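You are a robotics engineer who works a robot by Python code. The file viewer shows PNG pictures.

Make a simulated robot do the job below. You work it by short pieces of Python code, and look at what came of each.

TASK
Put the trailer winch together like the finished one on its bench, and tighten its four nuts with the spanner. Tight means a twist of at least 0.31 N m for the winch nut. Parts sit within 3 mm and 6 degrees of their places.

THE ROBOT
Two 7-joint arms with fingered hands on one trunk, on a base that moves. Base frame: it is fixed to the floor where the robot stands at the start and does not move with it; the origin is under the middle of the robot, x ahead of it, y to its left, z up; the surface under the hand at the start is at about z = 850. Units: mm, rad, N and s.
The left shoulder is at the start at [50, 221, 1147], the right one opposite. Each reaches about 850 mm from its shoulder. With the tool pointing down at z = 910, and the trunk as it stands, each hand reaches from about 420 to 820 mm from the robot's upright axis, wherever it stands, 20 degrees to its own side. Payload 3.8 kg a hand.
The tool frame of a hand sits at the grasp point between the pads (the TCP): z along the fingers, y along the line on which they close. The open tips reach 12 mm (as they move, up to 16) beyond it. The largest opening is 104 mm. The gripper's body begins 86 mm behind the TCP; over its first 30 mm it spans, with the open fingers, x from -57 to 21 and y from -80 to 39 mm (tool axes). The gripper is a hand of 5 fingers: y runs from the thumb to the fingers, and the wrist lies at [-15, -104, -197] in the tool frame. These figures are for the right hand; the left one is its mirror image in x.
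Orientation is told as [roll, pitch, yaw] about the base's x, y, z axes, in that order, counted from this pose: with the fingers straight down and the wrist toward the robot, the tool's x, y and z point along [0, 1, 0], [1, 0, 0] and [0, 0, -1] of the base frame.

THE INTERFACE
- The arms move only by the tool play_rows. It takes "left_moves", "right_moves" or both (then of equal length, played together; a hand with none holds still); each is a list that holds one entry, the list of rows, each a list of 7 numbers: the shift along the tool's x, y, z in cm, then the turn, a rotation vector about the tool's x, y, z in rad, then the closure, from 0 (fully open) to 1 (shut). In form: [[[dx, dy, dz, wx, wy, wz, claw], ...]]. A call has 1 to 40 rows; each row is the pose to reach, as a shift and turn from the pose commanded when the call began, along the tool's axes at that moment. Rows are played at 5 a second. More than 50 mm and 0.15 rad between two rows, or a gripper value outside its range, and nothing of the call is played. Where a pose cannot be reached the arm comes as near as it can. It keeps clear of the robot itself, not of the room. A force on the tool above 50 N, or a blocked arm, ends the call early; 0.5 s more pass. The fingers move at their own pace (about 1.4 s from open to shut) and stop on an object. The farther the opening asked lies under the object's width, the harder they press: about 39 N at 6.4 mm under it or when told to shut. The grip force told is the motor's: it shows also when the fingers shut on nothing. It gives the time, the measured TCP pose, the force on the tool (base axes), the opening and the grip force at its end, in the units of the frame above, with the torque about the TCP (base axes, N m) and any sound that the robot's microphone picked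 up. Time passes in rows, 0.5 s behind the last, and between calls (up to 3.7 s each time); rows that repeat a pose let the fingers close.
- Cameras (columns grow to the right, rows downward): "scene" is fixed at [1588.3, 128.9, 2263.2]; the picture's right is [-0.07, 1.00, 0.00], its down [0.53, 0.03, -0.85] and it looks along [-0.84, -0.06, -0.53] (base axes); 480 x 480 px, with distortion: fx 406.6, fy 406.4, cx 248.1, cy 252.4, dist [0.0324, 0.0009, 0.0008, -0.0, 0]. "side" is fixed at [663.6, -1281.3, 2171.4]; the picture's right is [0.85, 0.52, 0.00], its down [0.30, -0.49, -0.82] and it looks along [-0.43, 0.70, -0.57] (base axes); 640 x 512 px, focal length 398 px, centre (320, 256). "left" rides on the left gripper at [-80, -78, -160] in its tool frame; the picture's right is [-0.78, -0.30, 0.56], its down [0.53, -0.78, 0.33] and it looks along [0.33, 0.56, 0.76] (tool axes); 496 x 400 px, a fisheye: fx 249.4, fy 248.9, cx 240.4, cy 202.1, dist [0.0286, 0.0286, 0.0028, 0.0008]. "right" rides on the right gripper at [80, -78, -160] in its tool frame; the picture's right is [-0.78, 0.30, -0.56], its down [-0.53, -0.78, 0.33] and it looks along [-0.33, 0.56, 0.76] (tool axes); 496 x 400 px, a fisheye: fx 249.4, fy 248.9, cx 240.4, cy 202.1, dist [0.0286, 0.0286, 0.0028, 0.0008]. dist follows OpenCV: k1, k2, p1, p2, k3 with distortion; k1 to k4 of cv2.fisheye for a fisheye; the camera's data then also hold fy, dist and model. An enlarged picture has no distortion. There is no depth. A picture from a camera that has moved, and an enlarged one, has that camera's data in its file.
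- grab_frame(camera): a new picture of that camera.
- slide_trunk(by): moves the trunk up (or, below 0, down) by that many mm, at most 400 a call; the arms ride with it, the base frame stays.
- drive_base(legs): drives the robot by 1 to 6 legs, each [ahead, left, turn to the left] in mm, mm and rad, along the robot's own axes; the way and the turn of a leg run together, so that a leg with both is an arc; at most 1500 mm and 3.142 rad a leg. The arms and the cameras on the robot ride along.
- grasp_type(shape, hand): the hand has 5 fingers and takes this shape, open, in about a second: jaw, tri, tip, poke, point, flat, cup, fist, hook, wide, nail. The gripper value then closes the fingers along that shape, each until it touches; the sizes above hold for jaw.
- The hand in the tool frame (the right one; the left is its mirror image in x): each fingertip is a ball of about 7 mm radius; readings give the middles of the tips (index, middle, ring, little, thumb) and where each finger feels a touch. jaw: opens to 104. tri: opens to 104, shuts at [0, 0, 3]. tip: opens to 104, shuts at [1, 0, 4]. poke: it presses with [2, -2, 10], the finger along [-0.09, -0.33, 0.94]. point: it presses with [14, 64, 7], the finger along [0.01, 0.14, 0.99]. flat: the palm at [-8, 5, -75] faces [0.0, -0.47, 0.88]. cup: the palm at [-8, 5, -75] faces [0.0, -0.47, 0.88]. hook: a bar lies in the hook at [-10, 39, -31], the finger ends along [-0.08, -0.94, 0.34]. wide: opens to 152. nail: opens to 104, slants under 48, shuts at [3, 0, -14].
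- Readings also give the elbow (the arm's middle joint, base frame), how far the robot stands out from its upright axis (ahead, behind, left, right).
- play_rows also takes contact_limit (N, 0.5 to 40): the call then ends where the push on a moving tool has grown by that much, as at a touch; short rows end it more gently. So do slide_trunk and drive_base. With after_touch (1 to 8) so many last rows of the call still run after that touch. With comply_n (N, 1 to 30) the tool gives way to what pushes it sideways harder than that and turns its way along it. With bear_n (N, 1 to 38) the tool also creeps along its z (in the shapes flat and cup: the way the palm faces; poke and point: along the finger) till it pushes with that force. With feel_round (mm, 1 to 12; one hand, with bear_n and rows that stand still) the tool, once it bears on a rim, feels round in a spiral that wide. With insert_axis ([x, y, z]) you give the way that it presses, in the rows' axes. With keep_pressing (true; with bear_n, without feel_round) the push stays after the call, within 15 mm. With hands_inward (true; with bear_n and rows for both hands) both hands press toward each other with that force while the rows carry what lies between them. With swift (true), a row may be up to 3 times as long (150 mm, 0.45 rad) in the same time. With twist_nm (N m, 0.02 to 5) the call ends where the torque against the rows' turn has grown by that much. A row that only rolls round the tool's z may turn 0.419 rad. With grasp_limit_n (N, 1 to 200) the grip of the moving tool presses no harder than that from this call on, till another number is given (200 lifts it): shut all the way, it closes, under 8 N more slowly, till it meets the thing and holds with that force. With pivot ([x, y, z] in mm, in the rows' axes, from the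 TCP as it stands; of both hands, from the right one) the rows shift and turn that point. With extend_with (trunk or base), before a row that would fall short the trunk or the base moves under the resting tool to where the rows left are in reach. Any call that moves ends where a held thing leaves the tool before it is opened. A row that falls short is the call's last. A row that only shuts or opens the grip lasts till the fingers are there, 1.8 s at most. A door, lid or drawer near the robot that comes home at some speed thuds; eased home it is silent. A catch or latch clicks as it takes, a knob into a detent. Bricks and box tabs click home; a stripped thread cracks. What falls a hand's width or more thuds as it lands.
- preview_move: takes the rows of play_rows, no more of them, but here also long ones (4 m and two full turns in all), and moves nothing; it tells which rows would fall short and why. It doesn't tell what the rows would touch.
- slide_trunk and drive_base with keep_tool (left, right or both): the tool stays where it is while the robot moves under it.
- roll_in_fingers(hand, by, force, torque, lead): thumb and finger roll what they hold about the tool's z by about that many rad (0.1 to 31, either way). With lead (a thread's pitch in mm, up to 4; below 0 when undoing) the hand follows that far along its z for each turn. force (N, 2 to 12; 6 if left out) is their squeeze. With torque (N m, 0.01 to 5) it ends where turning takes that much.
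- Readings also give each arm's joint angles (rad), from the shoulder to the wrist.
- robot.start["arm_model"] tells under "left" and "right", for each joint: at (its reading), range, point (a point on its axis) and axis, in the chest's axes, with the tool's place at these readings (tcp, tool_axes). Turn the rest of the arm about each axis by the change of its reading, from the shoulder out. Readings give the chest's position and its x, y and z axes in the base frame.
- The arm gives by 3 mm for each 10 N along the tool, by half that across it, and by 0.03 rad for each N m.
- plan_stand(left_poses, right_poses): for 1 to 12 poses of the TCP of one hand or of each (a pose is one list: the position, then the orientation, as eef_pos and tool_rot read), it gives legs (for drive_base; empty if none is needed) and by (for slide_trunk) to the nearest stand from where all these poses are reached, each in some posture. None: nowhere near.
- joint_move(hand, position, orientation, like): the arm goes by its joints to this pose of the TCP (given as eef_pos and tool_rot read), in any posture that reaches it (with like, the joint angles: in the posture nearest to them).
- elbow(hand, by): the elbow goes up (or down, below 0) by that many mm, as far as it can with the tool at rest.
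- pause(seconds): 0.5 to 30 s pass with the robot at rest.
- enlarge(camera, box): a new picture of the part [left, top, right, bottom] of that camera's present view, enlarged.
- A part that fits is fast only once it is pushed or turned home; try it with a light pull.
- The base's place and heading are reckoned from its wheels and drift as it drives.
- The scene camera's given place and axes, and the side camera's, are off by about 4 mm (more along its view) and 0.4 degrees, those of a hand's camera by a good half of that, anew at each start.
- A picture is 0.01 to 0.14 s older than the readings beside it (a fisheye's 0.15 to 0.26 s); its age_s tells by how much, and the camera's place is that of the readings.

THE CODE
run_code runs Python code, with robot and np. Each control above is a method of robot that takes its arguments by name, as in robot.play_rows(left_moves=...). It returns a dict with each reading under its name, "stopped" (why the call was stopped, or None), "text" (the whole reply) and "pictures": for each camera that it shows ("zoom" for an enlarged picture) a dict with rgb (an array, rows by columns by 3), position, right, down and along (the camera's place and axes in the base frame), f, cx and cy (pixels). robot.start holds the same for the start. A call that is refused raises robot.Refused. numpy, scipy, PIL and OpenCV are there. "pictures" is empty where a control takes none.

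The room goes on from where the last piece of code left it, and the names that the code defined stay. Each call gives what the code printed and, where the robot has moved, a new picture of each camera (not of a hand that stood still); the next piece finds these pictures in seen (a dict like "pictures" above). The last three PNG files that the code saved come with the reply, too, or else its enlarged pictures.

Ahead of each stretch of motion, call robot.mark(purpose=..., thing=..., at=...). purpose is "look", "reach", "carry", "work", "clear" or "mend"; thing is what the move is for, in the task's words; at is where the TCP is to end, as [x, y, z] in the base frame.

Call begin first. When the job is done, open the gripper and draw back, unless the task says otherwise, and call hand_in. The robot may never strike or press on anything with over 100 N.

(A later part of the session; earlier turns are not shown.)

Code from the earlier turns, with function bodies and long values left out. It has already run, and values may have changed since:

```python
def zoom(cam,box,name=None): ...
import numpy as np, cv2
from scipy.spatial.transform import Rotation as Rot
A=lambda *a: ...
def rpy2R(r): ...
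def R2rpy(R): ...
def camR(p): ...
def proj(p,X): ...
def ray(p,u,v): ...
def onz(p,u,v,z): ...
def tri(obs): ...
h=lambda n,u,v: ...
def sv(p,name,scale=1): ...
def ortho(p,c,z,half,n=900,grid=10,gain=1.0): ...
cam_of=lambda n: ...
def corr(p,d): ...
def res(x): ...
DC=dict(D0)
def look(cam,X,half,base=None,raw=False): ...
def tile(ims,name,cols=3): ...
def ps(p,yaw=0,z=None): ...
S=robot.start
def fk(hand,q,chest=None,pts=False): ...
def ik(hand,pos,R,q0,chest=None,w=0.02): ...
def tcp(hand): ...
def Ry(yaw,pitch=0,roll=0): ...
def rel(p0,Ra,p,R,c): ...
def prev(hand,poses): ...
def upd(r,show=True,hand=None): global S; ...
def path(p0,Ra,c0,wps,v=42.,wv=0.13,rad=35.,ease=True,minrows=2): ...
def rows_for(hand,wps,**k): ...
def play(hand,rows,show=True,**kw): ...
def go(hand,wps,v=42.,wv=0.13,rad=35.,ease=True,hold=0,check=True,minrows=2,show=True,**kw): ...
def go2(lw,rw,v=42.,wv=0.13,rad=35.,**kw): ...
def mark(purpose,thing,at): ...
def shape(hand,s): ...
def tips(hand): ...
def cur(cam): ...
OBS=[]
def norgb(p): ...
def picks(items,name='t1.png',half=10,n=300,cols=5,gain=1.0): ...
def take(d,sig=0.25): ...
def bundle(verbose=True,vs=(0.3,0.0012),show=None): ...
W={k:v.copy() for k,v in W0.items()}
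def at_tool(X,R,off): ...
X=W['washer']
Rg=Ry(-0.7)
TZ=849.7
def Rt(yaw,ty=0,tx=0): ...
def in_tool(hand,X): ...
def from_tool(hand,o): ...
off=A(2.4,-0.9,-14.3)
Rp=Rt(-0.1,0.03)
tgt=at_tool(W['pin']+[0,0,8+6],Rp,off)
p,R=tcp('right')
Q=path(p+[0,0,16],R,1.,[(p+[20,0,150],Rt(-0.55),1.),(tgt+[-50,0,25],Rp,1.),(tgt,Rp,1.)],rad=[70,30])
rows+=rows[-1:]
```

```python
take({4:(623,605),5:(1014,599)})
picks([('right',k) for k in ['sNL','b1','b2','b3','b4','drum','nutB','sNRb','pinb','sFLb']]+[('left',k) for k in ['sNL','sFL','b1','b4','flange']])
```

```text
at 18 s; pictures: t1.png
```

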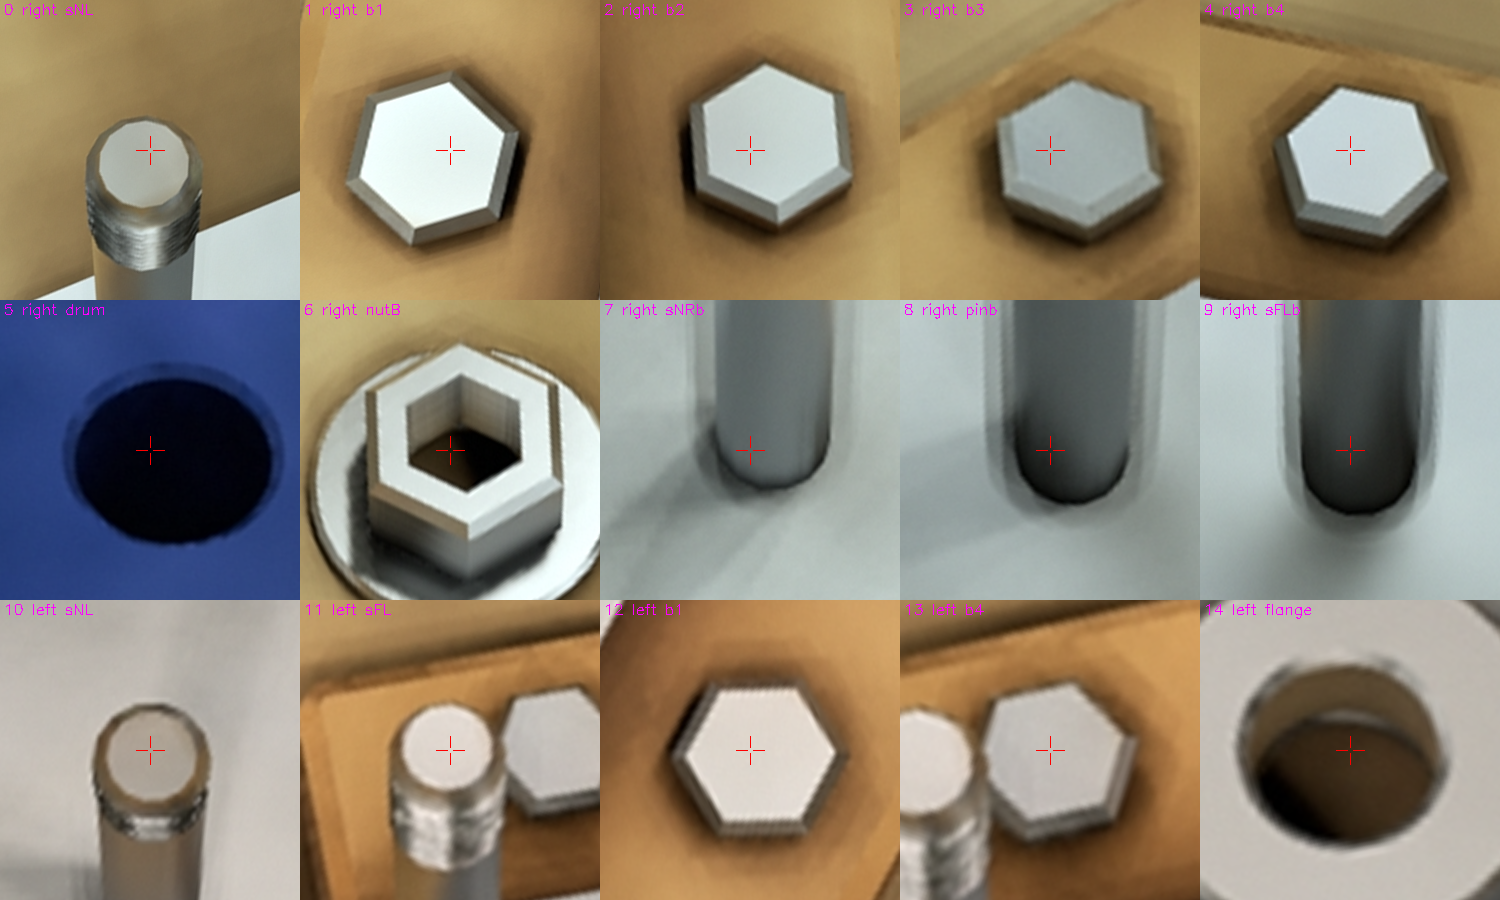

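```python
take({0:(144,163),1:(432,156),2:(771,135),3:(1080,140),4:(1361,151),5:(174,454),6:(464,433),7:(773,435),8:(1072,451),9:(1359,461),10:(151,756),11:(447,747),12:(760,754),13:(1057,748),14:(1343,748)})
s_=open('geo.py').read().replace("    for k in names: W[k]=X[ni[k]].copy()\n","    for k in names: W[k]=X[ni[k]].copy()\n    for k in views: VD[k]=V[vi[k]].copy()\n").replace("vs=(0.3,0.0012)","vs=(0.35,0.002)")
open('geo.py','w').write(s_); VD={}
i0=s_.index('def bundle'); i1=s_.index('FIX={}'); exec(s_[i0:i1])
bundle(show=['washer','axle','pin','pinb','sNL','sFL','sNR','b1','b2','b3','b4'])
print({k:(v[:3].round(2),v[3:].round(4)*1000) for k,v in VD.items()})
src6=r'''
def cc(cam,raw):
    return corr(raw,DC[cam]+VD.get((cam,tuple(np.round(raw['position'],1))),0))
def circ(c,r,ax=(0,0,1),n=72,a0=0,a1=2*np.pi):
    ax=A(ax)/np.linalg.norm(ax); u=np.cross([0,1,0],ax); u/=np.linalg.norm(u); v=np.cross(ax,u); t=np.linspace(a0,a1,n)
    return A(c)+r*(np.cos(t)[:,None]*u+np.sin(t)[:,None]*v)
def view(cam,X,hf,curves=(),n=500,gain=1.0,base=None,label=None):
    """upright view along the line of sight with model curves drawn in; returns image and a pixel->ray function"""
    X=A(X); raw=look(cam,X,hf*1.45,base,raw=True); p=cc(cam,raw)
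    d=X-p['position']; dist=np.linalg.norm(d); d/=dist
    a=np.cross(d,[0,0,1.]); a/=np.linalg.norm(a); b=np.cross(d,a); s=2*hf/n; ii=(np.arange(n)-n/2)*s
    G=X+ii[None,:,None]*a+ii[:,None,None]*b; uv=proj(p,G.reshape(-1,3)).astype(np.float32)
    im=cv2.remap(raw['rgb'],uv[:,0].reshape(n,n),uv[:,1].reshape(n,n),cv2.INTER_CUBIC)
    if gain!=1: im=(255*(im/255.)**(1/gain)).astype(np.uint8)
    q=dict(position=p['position'],right=a,down=b,along=d,f=dist/s,cx=n/2,cy=n/2,rgb=im.copy(),cam=cam)
    return draw(q,curves,label or cam),q
def draw(q,curves,label=''):
    im=q['rgb'].copy(); cols=[(255,0,0),(0,255,0),(0,120,255),(255,0,255),(255,255,0)]
    for j,c in enumerate(curves):
        for u in proj(q,c): cv2.circle(im,(int(round(u[0]*16)),int(round(u[1]*16))),14,cols[j%5],-1,cv2.LINE_AA,4)
    cv2.putText(im,label,(3,14),0,0.5,(255,0,255),1)
    return im
def line(a,b,n=15): return np.linspace(A(a),A(b),n)
'''
open('geo.py','a').write(src6); exec(src6)
H=from_tool('right',[2.6,-1.3,-14.3]); Pn=W['pin']
cv=[np.vstack([circ(H,5,n=30),circ(H-[0,0,0.7],9,n=40),circ(H-[0,0,7.5],9,n=40)]),np.vstack([circ(Pn,3,n=20),circ(Pn-[0,0,12],4,n=24),circ(Pn-[0,0,25],4,n=24)])]
ims=[view(c,H-[0,0,8],20,cv,n=600)[0] for c in ['right','scene','left']]
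tile(ims,'t1.png'); print(H,Pn)
```

```text
scene [-4.01  2.6   8.37] [ 0.22 -0.43 -0.07]
side [-0.12  1.88 -4.31] [-0.03  0.19 -0.07]
left [ 1.05  0.64 -2.49] [ 0.03 -0.04  0.09]
right [-0.33  0.64 -3.72] [ 0.07 -0.05  0.19]
rms mm 0.31 worst [('side', 'sFL', np.float64(1.1)), ('side', 'axle', np.float64(1.0)), ('left', 'sFL', np.float64(1.0)), ('left', 'sNL', np.float64(0.8))] view shifts 0.77 0.0018
washer [288.73 -41.44 858.15]
axle [517.75   5.07 973.66]
pin [ 518.25  -65.48 1005.44]
pinb [518.64 -66.   883.64]
sNL [469.08  69.63 973.87]
sFL [565.13  70.52 973.62]
sNR [ 476.82 -105.19  973.34]
b1 [438.3   54.43 883.55]
b2 [439.84 -90.55 883.43]
b3 [598.09 -88.97 882.99]
b4 [596.49  55.78 883.36]
{('left', (np.float64(416.6), np.float64(99.3), np.float64(1391.0))): (array([-0.1 , -0.02, -0.2 ]), array([-0.2, -0.2,  0.3])), ('left', (np.float64(416.7), np.float64(99.1), np.float64(1391.0))): (array([0.12, 0.  , 0.18]), array([-0.1,  0.3,  0.4])), ('left', (np.float64(416.8), np.float64(99.1), np.float64(1390.9))): (array([ 0.01,  0.04, -0.01]), array([ 0.4, -0.3, -0.3])), ('right', (np.float64(205.5), np.float64(76.9), np.float64(1049.2))): (array([ 0.03,  0.12, -0.03]), array([0.2, 0.7, 1. ])), ('right', (np.float64(281.3), np.float64(77.9), np.float64(1020.5))): (array([ 0.14, -0.35,  0.1 ]), array([-1. , -1.7, -0.7])), ('right', (np.float64(281.4), np.float64(68.9), np.float64(1003.0))): (array([ 0.07,  0.14, -0.02]), array([ 0.9, -0.4,  0.1])), ('right', (np.float64(351.9), np.float64(-94.3), np.float64(1323.7))): (array([ 0.05,  0.29, -0.77]), array([ 1.8,  0.2, -0.8])), ('right', (np.float64(450.2), np.float64(16.4), np.float64(1165.5))): (array([-0.48, -0.24,  0.33]), array([-1.5,  0.7,  1.3]))}
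[ 519.6   -65.06 1017.06] [ 518.25  -65.48 1005.44]
at 18 s; pictures: t1.png
```

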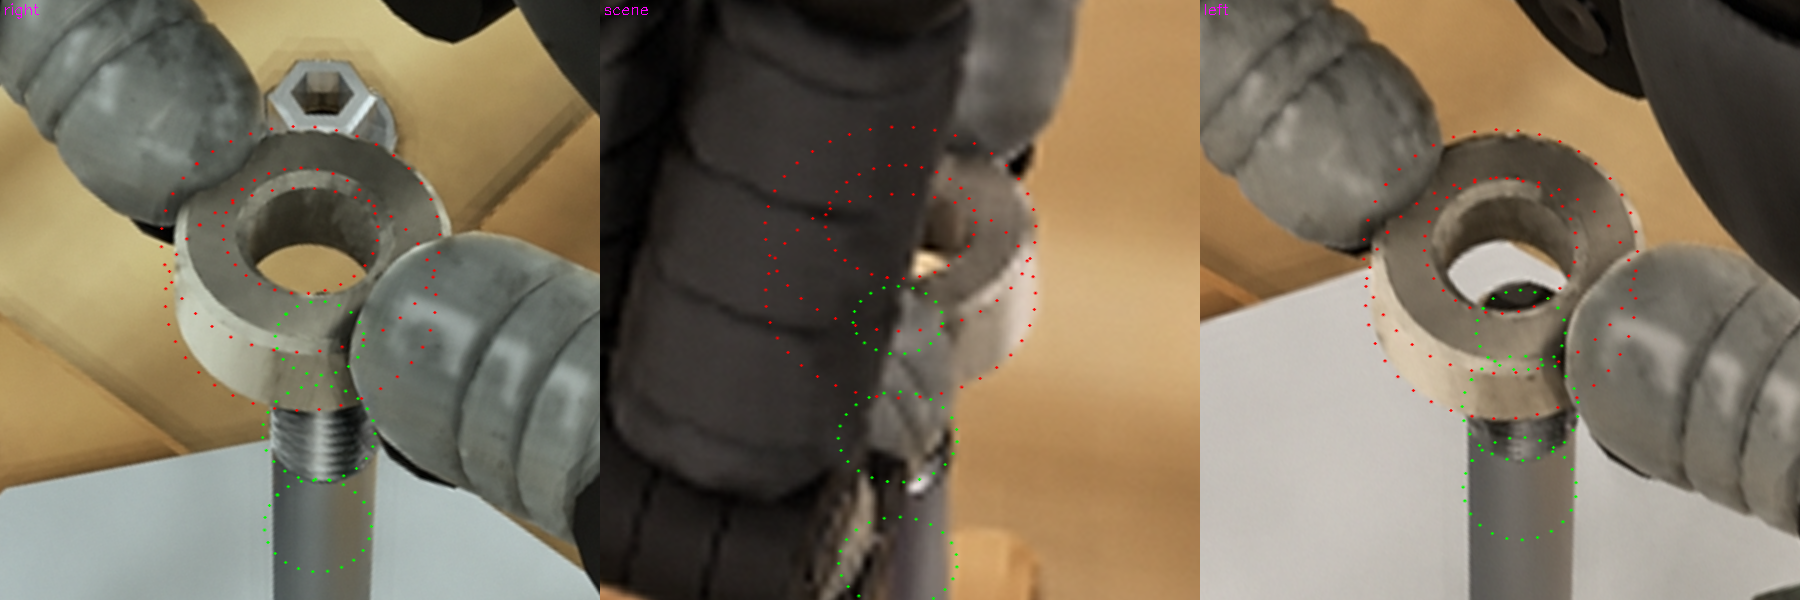

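```python
p,R=tcp('right')
mark('carry','washer',p+[-0.9,0,-62])
go('right',[(p+[-0.9,-0.05,-1.5],),(p+[-0.9,-0.05,-62],)],v=4,rad=0.5,contact_limit=2.5)
H=from_tool('right',[2.2,-2,-14.3])
tile([view(c,H,35,[],n=500)[0] for c in ['right','scene','left']],'t1.png')
```

```text
R t 21.7 pos [520.9, -67.7, 941.6] rot [0.026, 0.0, -0.104] F [0.7, 0.0, 0.6] T [-0.01, -0.01, -0.01] w 11.9 gf 4.9
    right_touch: [[2.8, 7.7, -12.5], -, -, -, [2.2, -9.9, -12.7]] | right joints allow a turn about the tool's z of: [2.094, -0.698]
at 22 s; pictures: scene, right, side, t1.png
```

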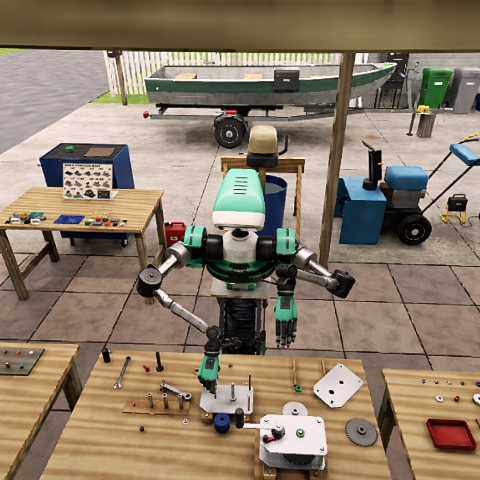

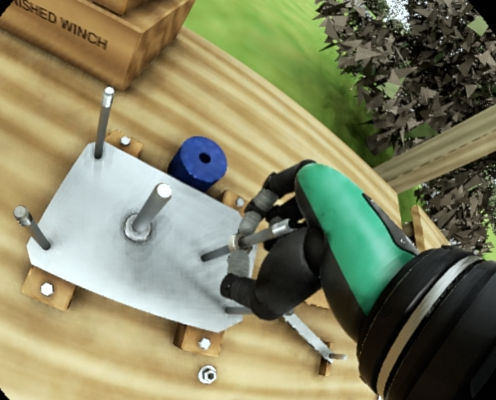

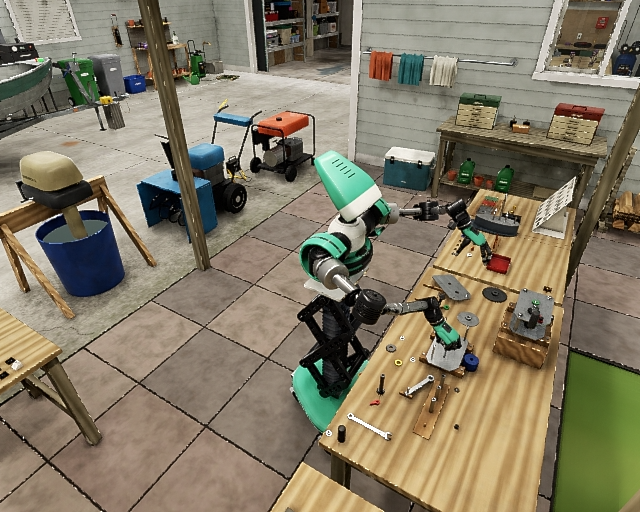

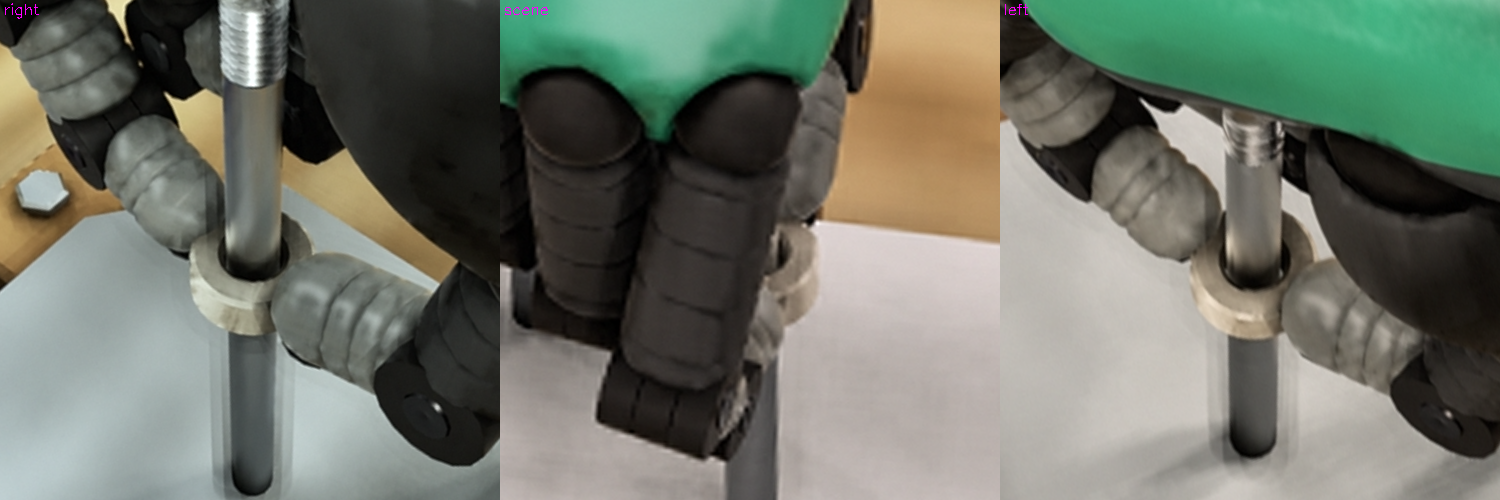

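```python
p,R=tcp('right')
mark('clear','washer',p+[0,0,95])
rows=[[0,0,0,0,0,0,0.7]]+[rel(p,R,*q) for q in path(p,R,0.7,[(p+[0,-1,75],R,0.7),(p+[-25,-35,105],R,0.6)],rad=20)]
play('right',rows)
mark('reach','gear',W['gear'])
shape('left','tri'); shape('right','tri')
G=W['gear']; Pi=W['pinion']; print(G,Pi)
go2([([G[0]-20,G[1]-30,1020],Ry(0.25),0.4),([G[0],G[1],905],Ry(0.3),0.45)],[([Pi[0]+10,Pi[1]+20,1040],Ry(-0.2),0.55),([Pi[0],Pi[1],985],Ry(-0.2),0.55)],rad=70)
print(S['left_fingertips'],S['right_fingertips'])
```

```text
R t 24.2 pos [495.2, -102.7, 1046.1] rot [0.026, -0.002, -0.104] F [-0.7, 0.1, 0.6] T [-0.05, 0.01, 0.0] w 42.2 gf 0.1
    right joints allow a turn about the tool's z of: [5.236, -0.873]
left tri [[-8.7, 57.7, 3.1], [9.2, 58.6, 3.6], [24.8, -7.4, -51.7], [36.4, -8.9, -57.1], [-0.1, -58.9, 1.6]] 102.1
right tri [[7.7, 54.6, 4.6], [-9.9, 53.8, 4.2], [-24.5, -7.3, -55.1], [-37.5, -7.7, -62.1], [0.9, -59.0, 2.4]] 94.7
[610.26 498.86 869.68] [ 356.1  -334.29  951.06]
L t 29.3 pos [608.1, 499.7, 906.7] rot [0.005, -0.001, 0.3] F [-0.4, 0.8, 0.7] T [0.0, -0.02, -0.01] w 58.0 gf 0.1
R t 29.3 pos [356.9, -334.0, 985.1] rot [-0.004, 0.006, -0.197] F [-0.3, 0.3, -0.2] T [-0.03, -0.03, 0.02] w 46.9 gf 0.0
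    left joints allow a turn about the tool's z of: [0.524, -1.047] | right joints allow a turn about the tool's z of: [5.411, -0.524]
[[-8.2, 36.2, 3.8], [8.9, 36.3, 4.2], [25.1, -7.0, -55.1], [37.4, -8.4, -61.8], [0.1, -36.9, 3.6]] [[8.5, 30.5, 4.5], [-9.3, 31.2, 4.3], [-24.5, -7.3, -55.1], [-37.5, -7.7, -62.1], [0.2, -30.7, 2.6]]
at 29 s; pictures: scene, right, left, side
```

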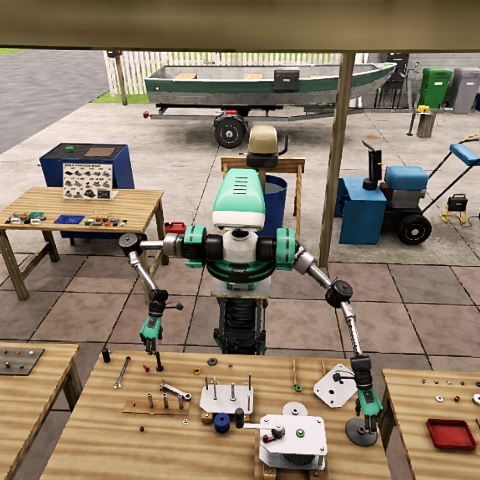

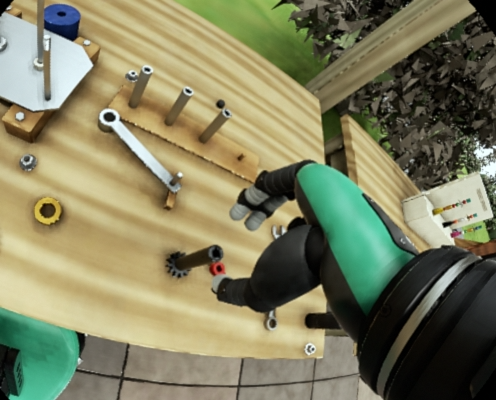

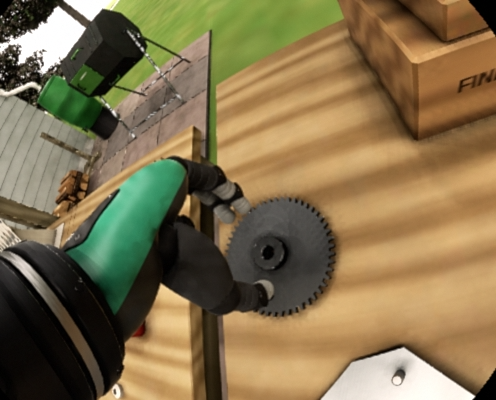

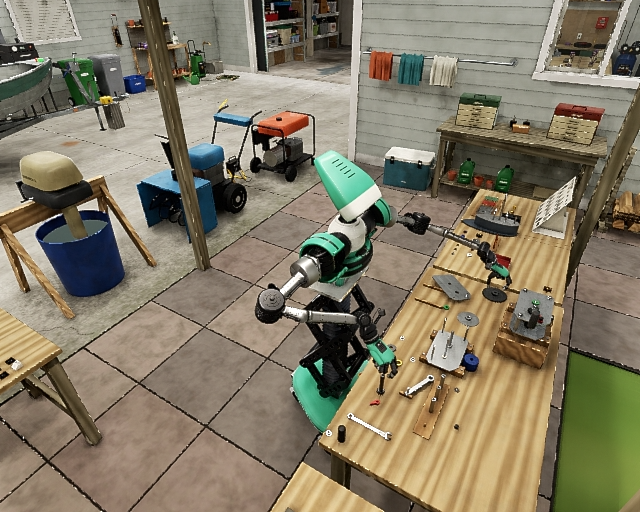

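```python
src7=r'''
CT={}
for hd in ('left','right'):
    Rr=rpy2R(robot.start[hd+'_tool_rot']); pp=A(robot.start[hd+'_eef_pos']); c=robot.start['pictures'][hd]
    CT[hd]=(Rr.T@(c['position']-pp),camR(c)@Rr)
def sync(*hands):
    for hd in hands or ('left','right'):
        c=cur(hd); U=np.linalg.svd(np.linalg.solve(camR(c),CT[hd][1])); Rr=U[0]@U[2]
        pp=c['position']-Rr@CT[hd][0]
        S[hd+'_eef_pos']=[round(float(v),2) for v in pp]; S[hd+'_tool_rot']=[round(float(v),4) for v in R2rpy(Rr)]
'''
open('geo.py','a').write(src7); exec(src7); print(CT)
sync(); print(S['left_eef_pos'],S['left_tool_rot'],S['right_eef_pos'],S['right_tool_rot'])
W['wseat']=W['pinb']+[0,0,8]
picks([('left','gear',18),('left','pP',10),('scene','gear',18),('side','gear',18),('scene','wseat',20),('right','pinion',10),('right','pawl',10),('right','ybush',18),('right','crank',18),('right','sp1'),('right','sp2'),('right','sp3'),('right','nutB'),('right','b2'),('right','nutD')],gain=1.4)
```

```text
{'left': (array([ -80.58,  -78.94, -160.64]), array([[-0.77, -0.3 ,  0.56],
       [ 0.54, -0.78,  0.33],
       [ 0.34,  0.55,  0.76]])), 'right': (array([  81.18,  -77.08, -159.92]), array([[-0.77,  0.3 , -0.56],
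       [-0.54, -0.78,  0.33],
       [-0.34,  0.56,  0.76]]))}
[609.56, 498.93, 906.34] [0.0016, -0.0019, 0.3016] [356.31, -333.87, 983.75] [-0.002, 0.005, -0.1974]
at 29 s; pictures: t1.png
```

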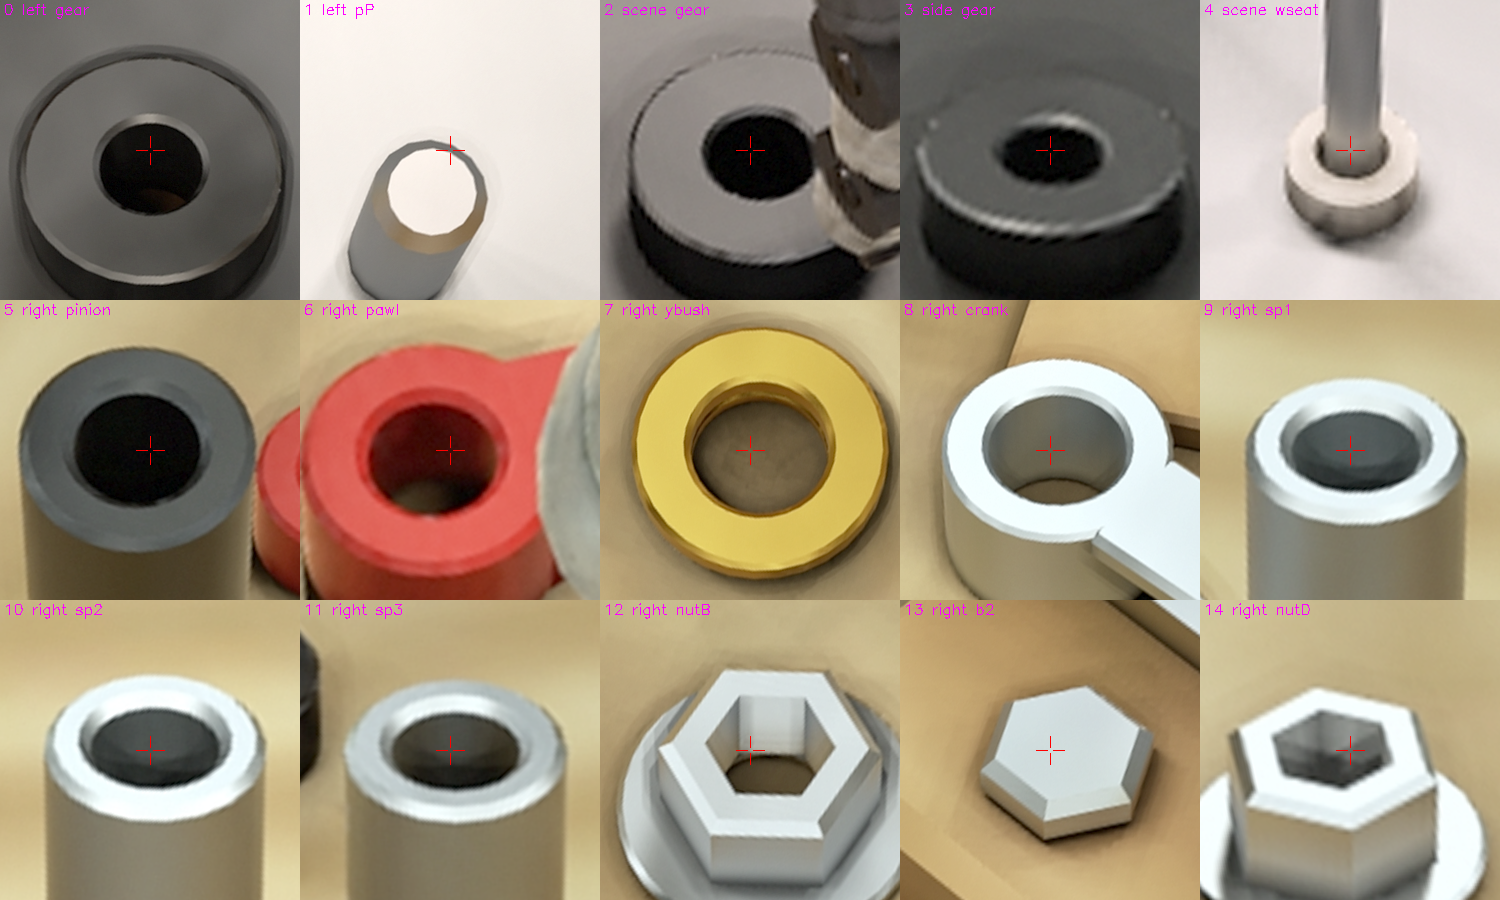

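```python
take({0:(151,164),1:(432,191),2:(758,152),3:(1053,150),5:(138,444),6:(434,452),7:(760,448),8:(1057,446),9:(1356,444),10:(155,742),11:(456,744),12:(771,744),13:(1066,742),14:(1332,746)})
for pp,rr,c in [((304.5,21.8,888.8),(0.001,0.005,0.301),(205.5,76.9,1049.2)),((289.3,-34.5,860.1),(0.007,-0.005,-0.7),(281.3,77.9,1020.5)),((287.4,-42.7,843.0),(0.001,0,-0.7),(281.4,68.9,1003.0)),((520.7,-67.4,1002.7),(0.027,-0.002,-0.101),(450.2,16.4,1165.5))]:
    print(rpy2R(rr).T@(A(c)-A(pp)))
for hd,pp,rr in [('left',[608.1, 499.7, 906.7],[0.005, -0.001, 0.3]),('right',[356.9, -334.0, 985.1],[-0.004, 0.006, -0.197])]:
    for c in (seen[hd],cur(hd),cur(hd)): print(hd,rpy2R(rr).T@(c['position']-A(pp)),c['position'],c['along']*1000)
    print('fk',fk(hd,S[hd+'_joint angles'])[0])
print(robot.grab_frame(camera='left')['text'])
bundle(show=['gear','pinion','axle','pin'])
print([(k[0],v[:3].round(2),v[3:].round(4)*1000) for k,v in VD.items()])
```

```text
[  82.13  -79.01 -159.92]
[  81.94  -77.73 -160.22]
[  81.65  -76.48 -159.92]
[  80.64  -78.26 -160.84]
left [ -81.33  -77.79 -160.49] [ 557.9  398.2 1066.7] [ 431.   487.6 -759.2]
left [ -81.33  -77.79 -160.49] [ 557.9  398.2 1066.7] [ 431.   487.6 -759.2]
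left [ -81.33  -77.79 -160.49] [ 557.9  398.2 1066.7] [ 431.   487.6 -759.2]
fk [608.39 499.27 906.86]
right [  80.9   -77.8  -158.66] [ 297.5 -239.  1143.9] [ 476.6 -438.7 -761.9]
right [  80.9   -77.8  -158.66] [ 297.5 -239.  1143.9] [ 476.6 -438.7 -761.9]
right [  80.9   -77.8  -158.66] [ 297.5 -239.  1143.9] [ 476.6 -438.7 -761.9]
fk [ 356.78 -332.88  986.01]
taken
scene [-2.47  3.16  5.79] [ 0.19 -0.4  -0.13]
side [ 1.27  0.52 -6.1 ] [-0.    0.24 -0.12]
left [-0.07  0.76 -2.69] [ 0.01 -0.09  0.08]
right [-0.25  0.53 -4.06] [ 0.12 -0.06  0.25]
rms mm 0.33 worst [('side', 'sFL', np.float64(1.1)), ('side', 'axle', np.float64(1.1)), ('scene', 'pP', np.float64(1.0)), ('left', 'sFL', np.float64(0.9))] view shifts 0.78 0.0045
gear [610.33 500.17 867.84]
pinion [ 356.27 -334.6   951.28]
axle [518.04   5.11 973.45]
pin [ 518.58  -65.5  1005.34]
[('left', array([ 0.1 , -0.02,  0.02]), array([-0. , -0.5,  1.4])), ('left', array([ 0.18, -0.02,  0.21]), array([-0.1, -0.1,  1.3])), ('left', array([ 0.03,  0.01, -0.02]), array([ 0.1, -0.6, -0.1])), ('right', array([-0.01,  0.11,  0.12]), array([0.5, 1.3, 1. ])), ('right', array([ 0.06, -0.43,  0.24]), array([-0.9, -2. , -0.9])), ('right', array([ 0.05,  0.12, -0.02]), array([ 0.8, -0.3,  0. ])), ('right', array([ 0.06,  0.09, -0.78]), array([ 1.2, -0.4, -1. ])), ('right', array([-0.56, -0.38,  0.6 ]), array([-2.2,  0.4,  1. ])), ('left', array([-0.53,  0.05, -0.26]), array([ 0. ,  0.9, -4.5])), ('right', array([ 0.15,  0.3 , -0.61]), array([0.5, 0.3, 0.6]))]
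at 29 s; pictures: none, as the robot has not moved
```

```python
CT['right']=(A(81.4,-77.7,-159.9),CT['right'][1]); CT['left']=(A(-81,-78.4,-160.6),CT['left'][1])
def sync(*hands):
    for hd in hands or ('left','right'):
        c=cur(hd); U=np.linalg.svd(np.linalg.solve(camR(c),CT[hd][1])); Rr=U[0]@U[2]
        pp=c['position']-Rr@CT[hd][0]
        if np.linalg.norm(pp-A(S[hd+'_eef_pos']))<2.5:
            pp=(pp+A(S[hd+'_eef_pos']))/2; rr=(R2rpy(Rr)+A(S[hd+'_tool_rot']))/2
        else: rr=R2rpy(Rr); print('sync: moved',pp-A(S[hd+'_eef_pos']))
        S[hd+'_eef_pos']=[round(float(v),2) for v in pp]; S[hd+'_tool_rot']=[round(float(v),4) for v in rr]
S['left_eef_pos']=[608.1, 499.7, 906.7]; S['right_eef_pos']=[356.9, -334.0, 985.1]; sync()
G=W['gear']; Rg=Ry(0.3); tgt=at_tool([G[0],G[1],867],Rg,[0.3,0.8,0])
mark('reach','gear',tgt)
go('left',[(tgt+[0,0,7],Rg,0.55)],v=20)
go('left',[(tgt+[0,0,-1],Rg,0.55)],v=3,ease=False,contact_limit=2)
play('left',[[0,0,0,0,0,0,1.0]]*2,grasp_limit_n=20)
print(S['left_fingertips'])
H=from_tool('left',[0.3,0.8,-1])
tile([view(c,H,45,[circ(G,16,n=36)],n=500,gain=1.4)[0] for c in ['left','scene','side']],'t1.png')
```

```text
L t 30.4 pos [609.9, 499.2, 873.2] rot [0.005, -0.001, 0.3] F [0.4, -0.5, 0.2] T [0.0, -0.01, 0.06] w 45.1 gf 0.1
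    left joints allow a turn about the tool's z of: [0.175, -1.047]
L t 31.8 pos [611.1, 500.4, 868.4] rot [-0.001, 0.001, 0.3] F [-0.1, -0.1, 0.0] T [0.02, 0.0, 0.02] w 46.6 gf 0.1
STOPPED: stopped in row 3 (left hand): the force on the tool changed by as much as was asked; the commanded pose now lies on the row's line, as far along as the tool got
    left_touch: [-, [13.1, 28.5, 12.3], -, -, -] | left joints allow a turn about the tool's z of: [0.175, -1.047] | stopped in row 3 (left hand): the force on the tool changed by as much as was asked; the commanded pose now lies on the row's line, as far along as the tool got
L t 33.1 pos [610.9, 500.4, 868.2] rot [-0.001, 0.001, 0.3] F [0.7, -0.6, 1.0] T [-0.01, 0.0, 0.0] w 26.4 gf 20.6
    left_mean force: [0.31, 0.18, 0.76] | left_touch: [[-5.6, 13.3, 4.5], [7.8, 14.8, 5.3], -, -, [-0.5, -16.3, 4.4]] | right_mean force: [0.25, -0.26, 0.25] | left joints allow a turn about the tool's z of: [0.175, -1.047]
[[-9.0, 19.3, 3.3], [9.8, 19.9, 4.2], [25.1, -6.8, -56.9], [36.1, -8.4, -63.1], [-0.5, -20.8, 3.8]]
at 33 s; pictures: scene, left, side, t1.png
```

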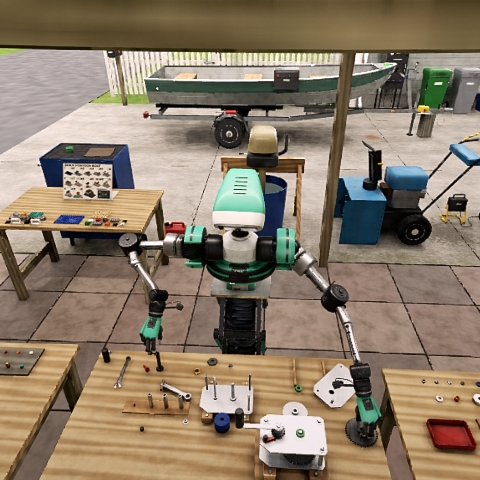

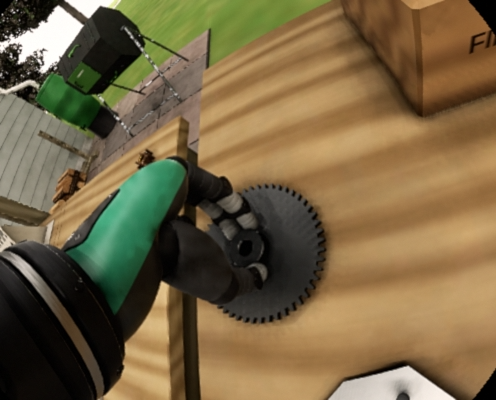

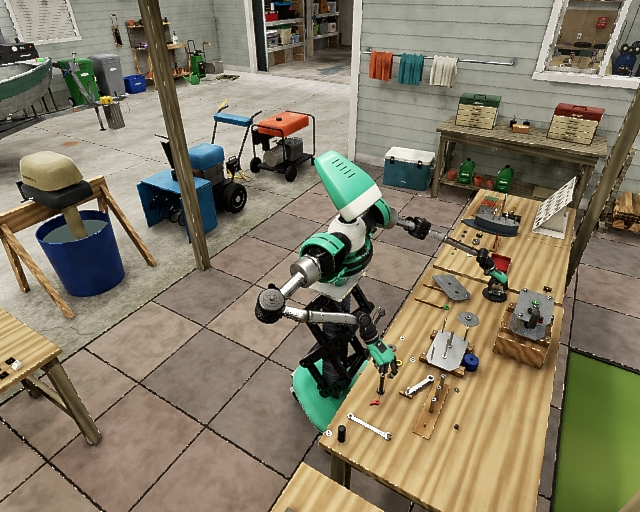

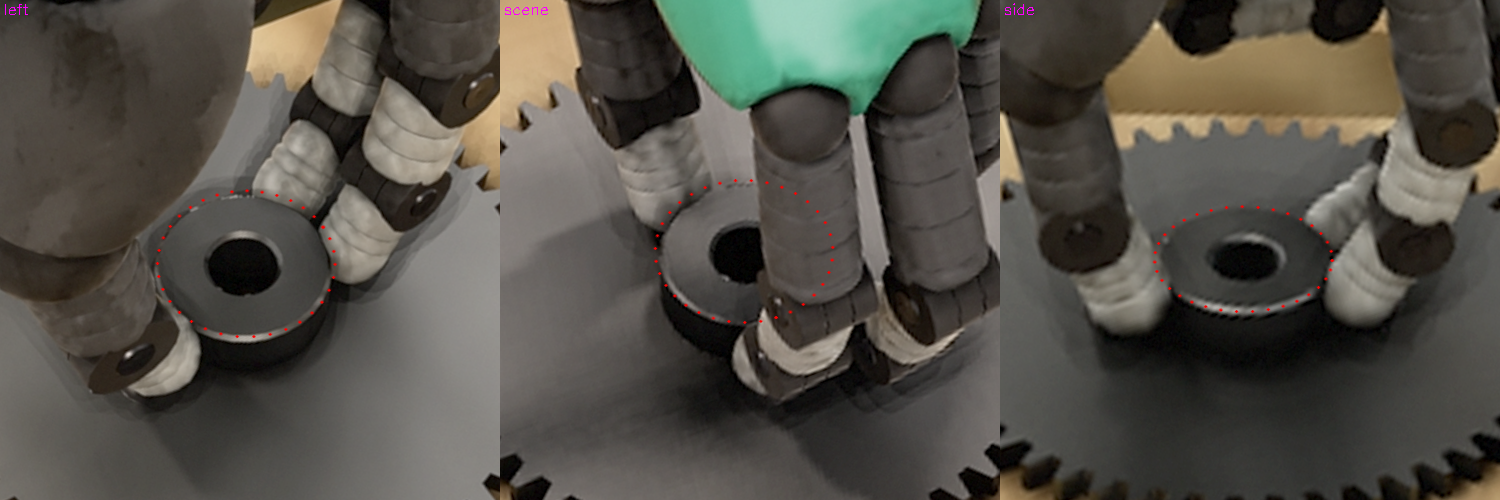

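```python
sync('left'); offG=in_tool('left',W['gear']); print(offG)
Rp=Ry(-0.35); tgt=at_tool(W['axle']+[0,0,18+6],Rp,offG)
mark('carry','gear',tgt+[0,0,-88])
p,R=tcp('left')
rows=[[0,0,-0.8*i,0,0,0,1.] for i in (1,2)]
Q=path(p+[0,0,16],R,1.,[(p+[-30,-20,150],Ry(0.2),1.),(tgt+[0,25,18],Rp,1.),(tgt,Rp,1.)],rad=[90,15],v=38)
rows+=[rel(p,R,*q) for q in Q]; rows+=rows[-1:]
t=robot.preview_move(left_moves=[rows])['text']; print(t[:100]); assert 'every row' in t
play('left',rows); sync('left')
W['held']=from_tool('left',offG)
picks([('left','held',20),('scene','held',20),('side','held',20),('left','sNL'),('left','sFL'),('left','pin'),('left','b1'),('left','sNR'),('left','b2'),('right','held',20)],gain=1.3)
```

```text
[-0.18 -0.82 -0.25]
every row is in reach
left fingertips at the last pose, as now bent (base frame): [[532.0, -11.0, 99
L t 37.7 pos [517.6, 4.7, 997.7] rot [0.001, 0.006, -0.349] F [-0.4, -0.1, -6.1] T [0.02, -0.01, 0.02] w 22.4 gf 19.8
    left_touch: [[-7.2, 14.7, 3.3], [7.4, 14.5, 4.7], -, -, [0.6, -14.6, 3.0]] | left joints allow a turn about the tool's z of: [2.094, -2.269]
right held not in view
at 38 s; pictures: scene, left, side, t1.png
```

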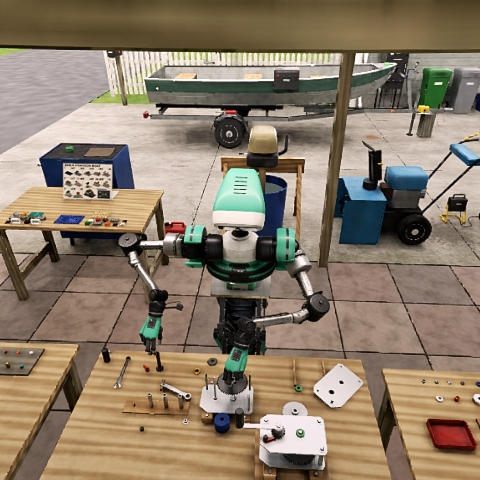

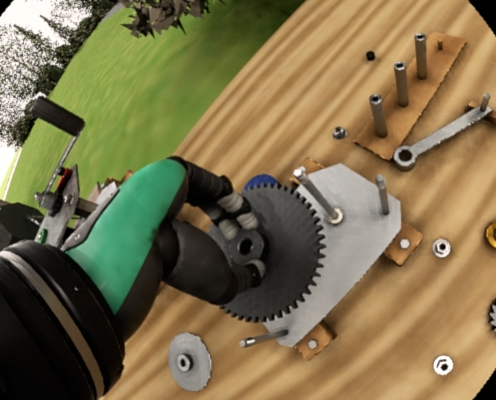

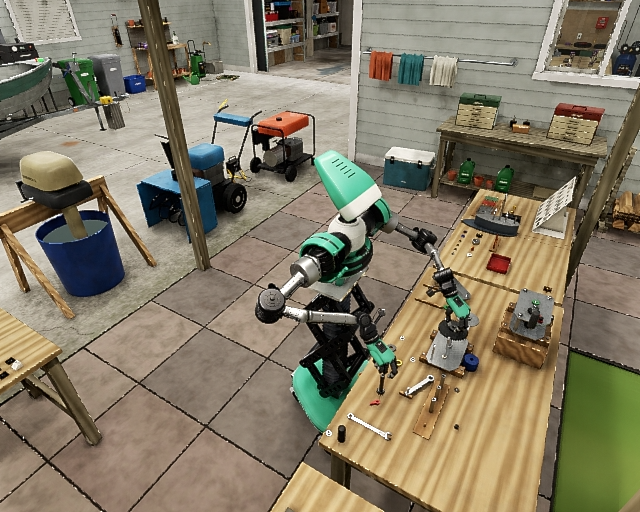

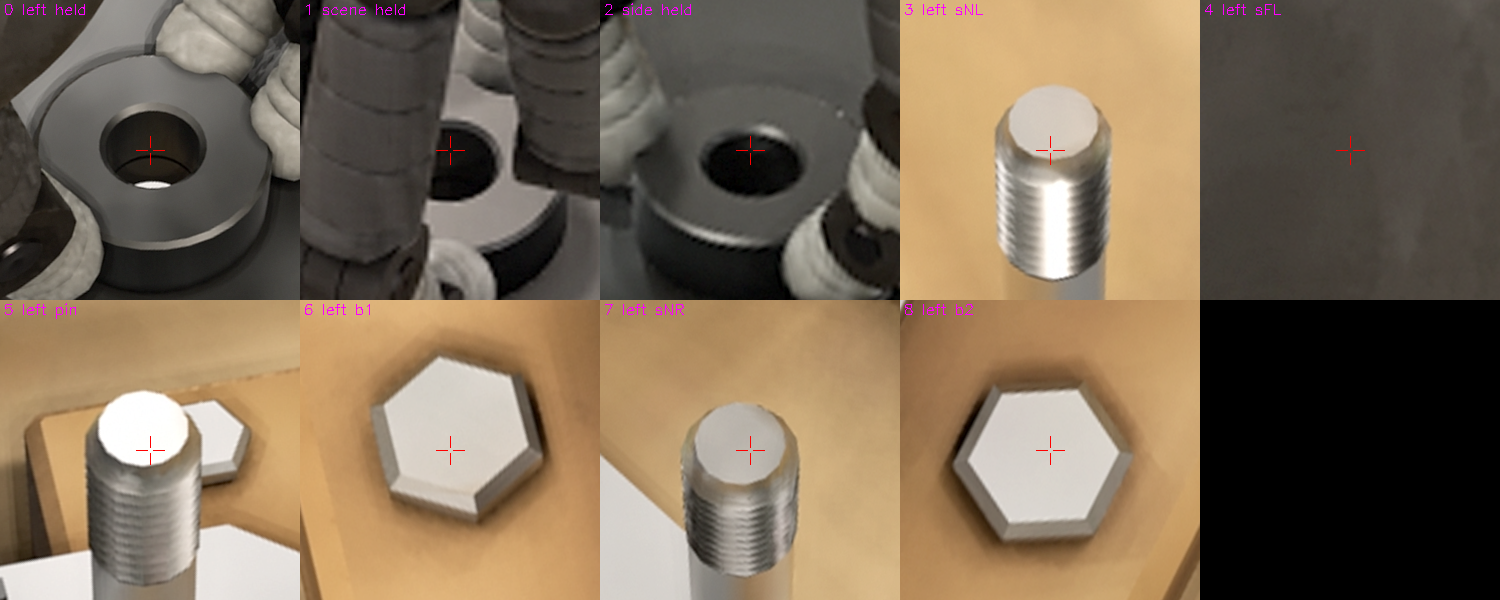

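```python
def take_held(d,nm):
    n0=len(OBS); take(d)
    for i in range(n0,len(OBS)):
        if OBS[i][3]=='held': o=list(OBS[i]); o[3]=nm; OBS[i]=tuple(o)
    W[nm]=W['held'].copy()
take_held({0:(153,146),1:(445,163),2:(753,163),3:(1053,121),5:(143,428),6:(457,425),7:(740,443),8:(1042,457)},'hG')
bundle(show=['hG','axle','pin','sNL','sFL','sNR'])
print([(k[0],v[:3].round(2),v[3:].round(4)*1000) for k,v in VD.items()][-1])
H=W['hG']
cv=[np.vstack([circ(H,16,n=40),circ(H-[0,0,12],60,n=112)]),np.vstack([circ(W['axle']-[0,0,z],6,n=16) for z in (0,40,70,84)])]
tile([view(c,H-[0,0,25],75,cv,n=640,gain=1.3)[0] for c in ['left','scene','side']],'t1.png')
```

```text
scene [-2.3   3.34  8.12] [ 0.2  -0.4  -0.16]
side [ 1.95 -0.18 -3.78] [ 0.03  0.24 -0.15]
left [ 0.74  1.21 -2.06] [-0.02 -0.1   0.14]
right [-0.34  0.45 -3.88] [ 0.12 -0.08  0.25]
rms mm 0.33 worst [('scene', 'pP', np.float64(1.2)), ('side', 'sFL', np.float64(1.2)), ('side', 'axle', np.float64(1.1)), ('left', 'sFL', np.float64(1.0))] view shifts 0.84 0.0042
hG [517.75   4.17 996.51]
axle [517.89   5.01 973.54]
pin [ 518.55  -65.59 1005.49]
sNL [469.21  69.61 973.69]
sFL [565.28  70.47 973.33]
sNR [ 476.98 -105.3   973.44]
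('left', array([0.55, 0.11, 0.37]), array([-0. , -0.9,  1.7]))
at 38 s; pictures: t1.png
```

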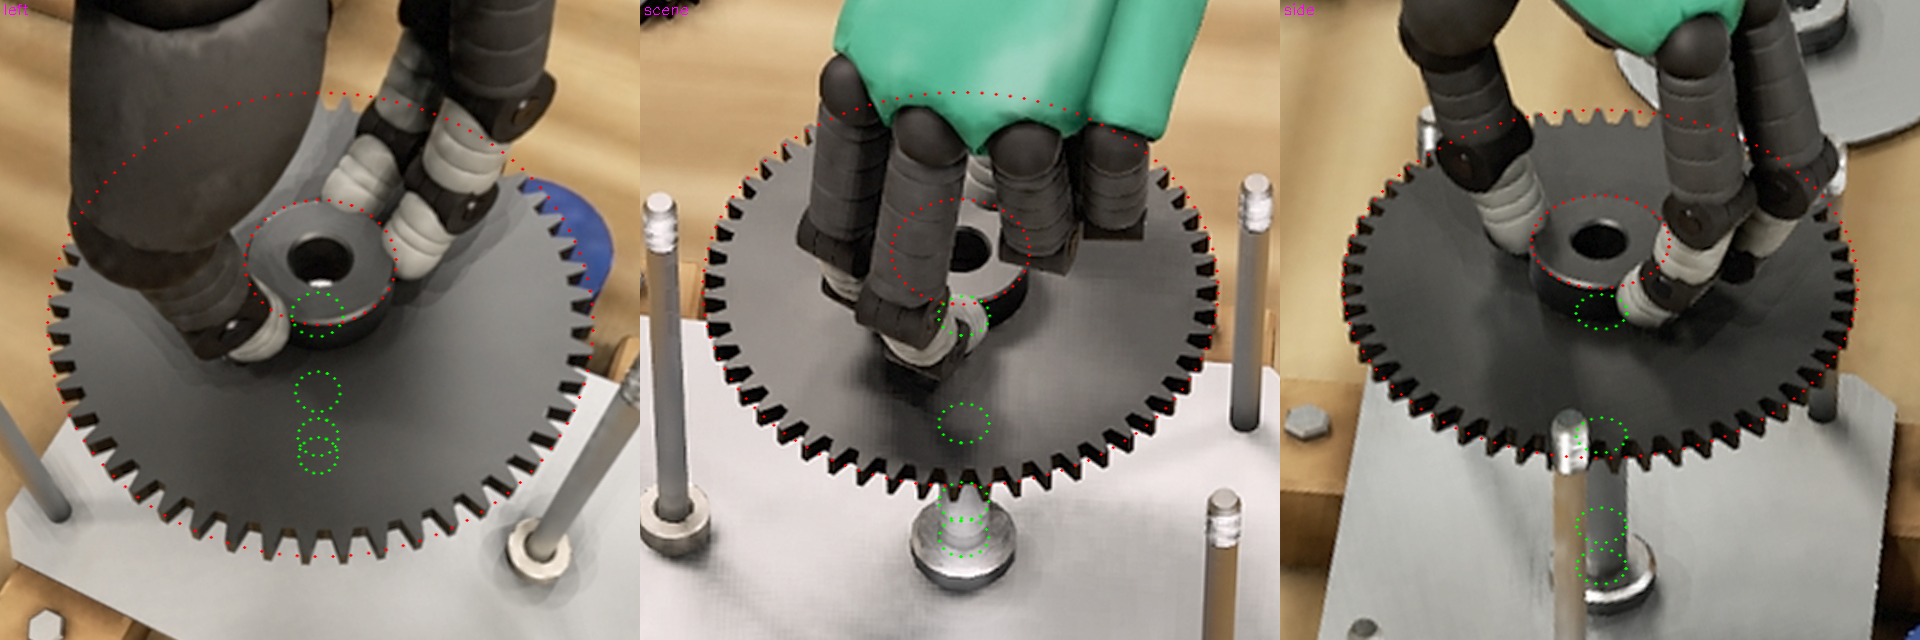

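```python
p,R=tcp('left'); d=W['axle']-W['hG']; d[2]=0
mark('carry','gear',p+d+[0,0,-88])
go('left',[(p+d+[0,0,-1.5],),(p+d+[0,0,-93],)],v=5,rad=0.5,contact_limit=5)
sync('left'); H=from_tool('left',offG+[0,0,0.8]); print(H)
tile([view(c,H-[0,0,10],75,[],n=560,gain=1.3)[0] for c in ['left','scene','side']],'t1.png')
```

```text
L t 42.4 pos [518.7, 3.6, 911.1] rot [0.0, 0.005, -0.347] F [1.1, 0.1, -4.5] T [0.01, 0.0, 0.02] w 22.7 gf 20.3
STOPPED: stopped in row 21 (left hand): the force on the tool changed by as much as was asked; the commanded pose now lies on the row's line, as far along as the tool got
    left_touch: [[-5.8, 13.6, 4.0], [7.6, 15.4, 4.3], -, -, [0.0, -15.9, 3.3]] | left joints allow a turn about the tool's z of: [1.92, -2.094] | stopped in row 21 (left hand): the force on the tool changed by as much as was asked; the commanded pose now lies on the row's line, as far along as the tool got
[517.57   4.22 910.25]
at 42 s; pictures: scene, left, side, t1.png
```

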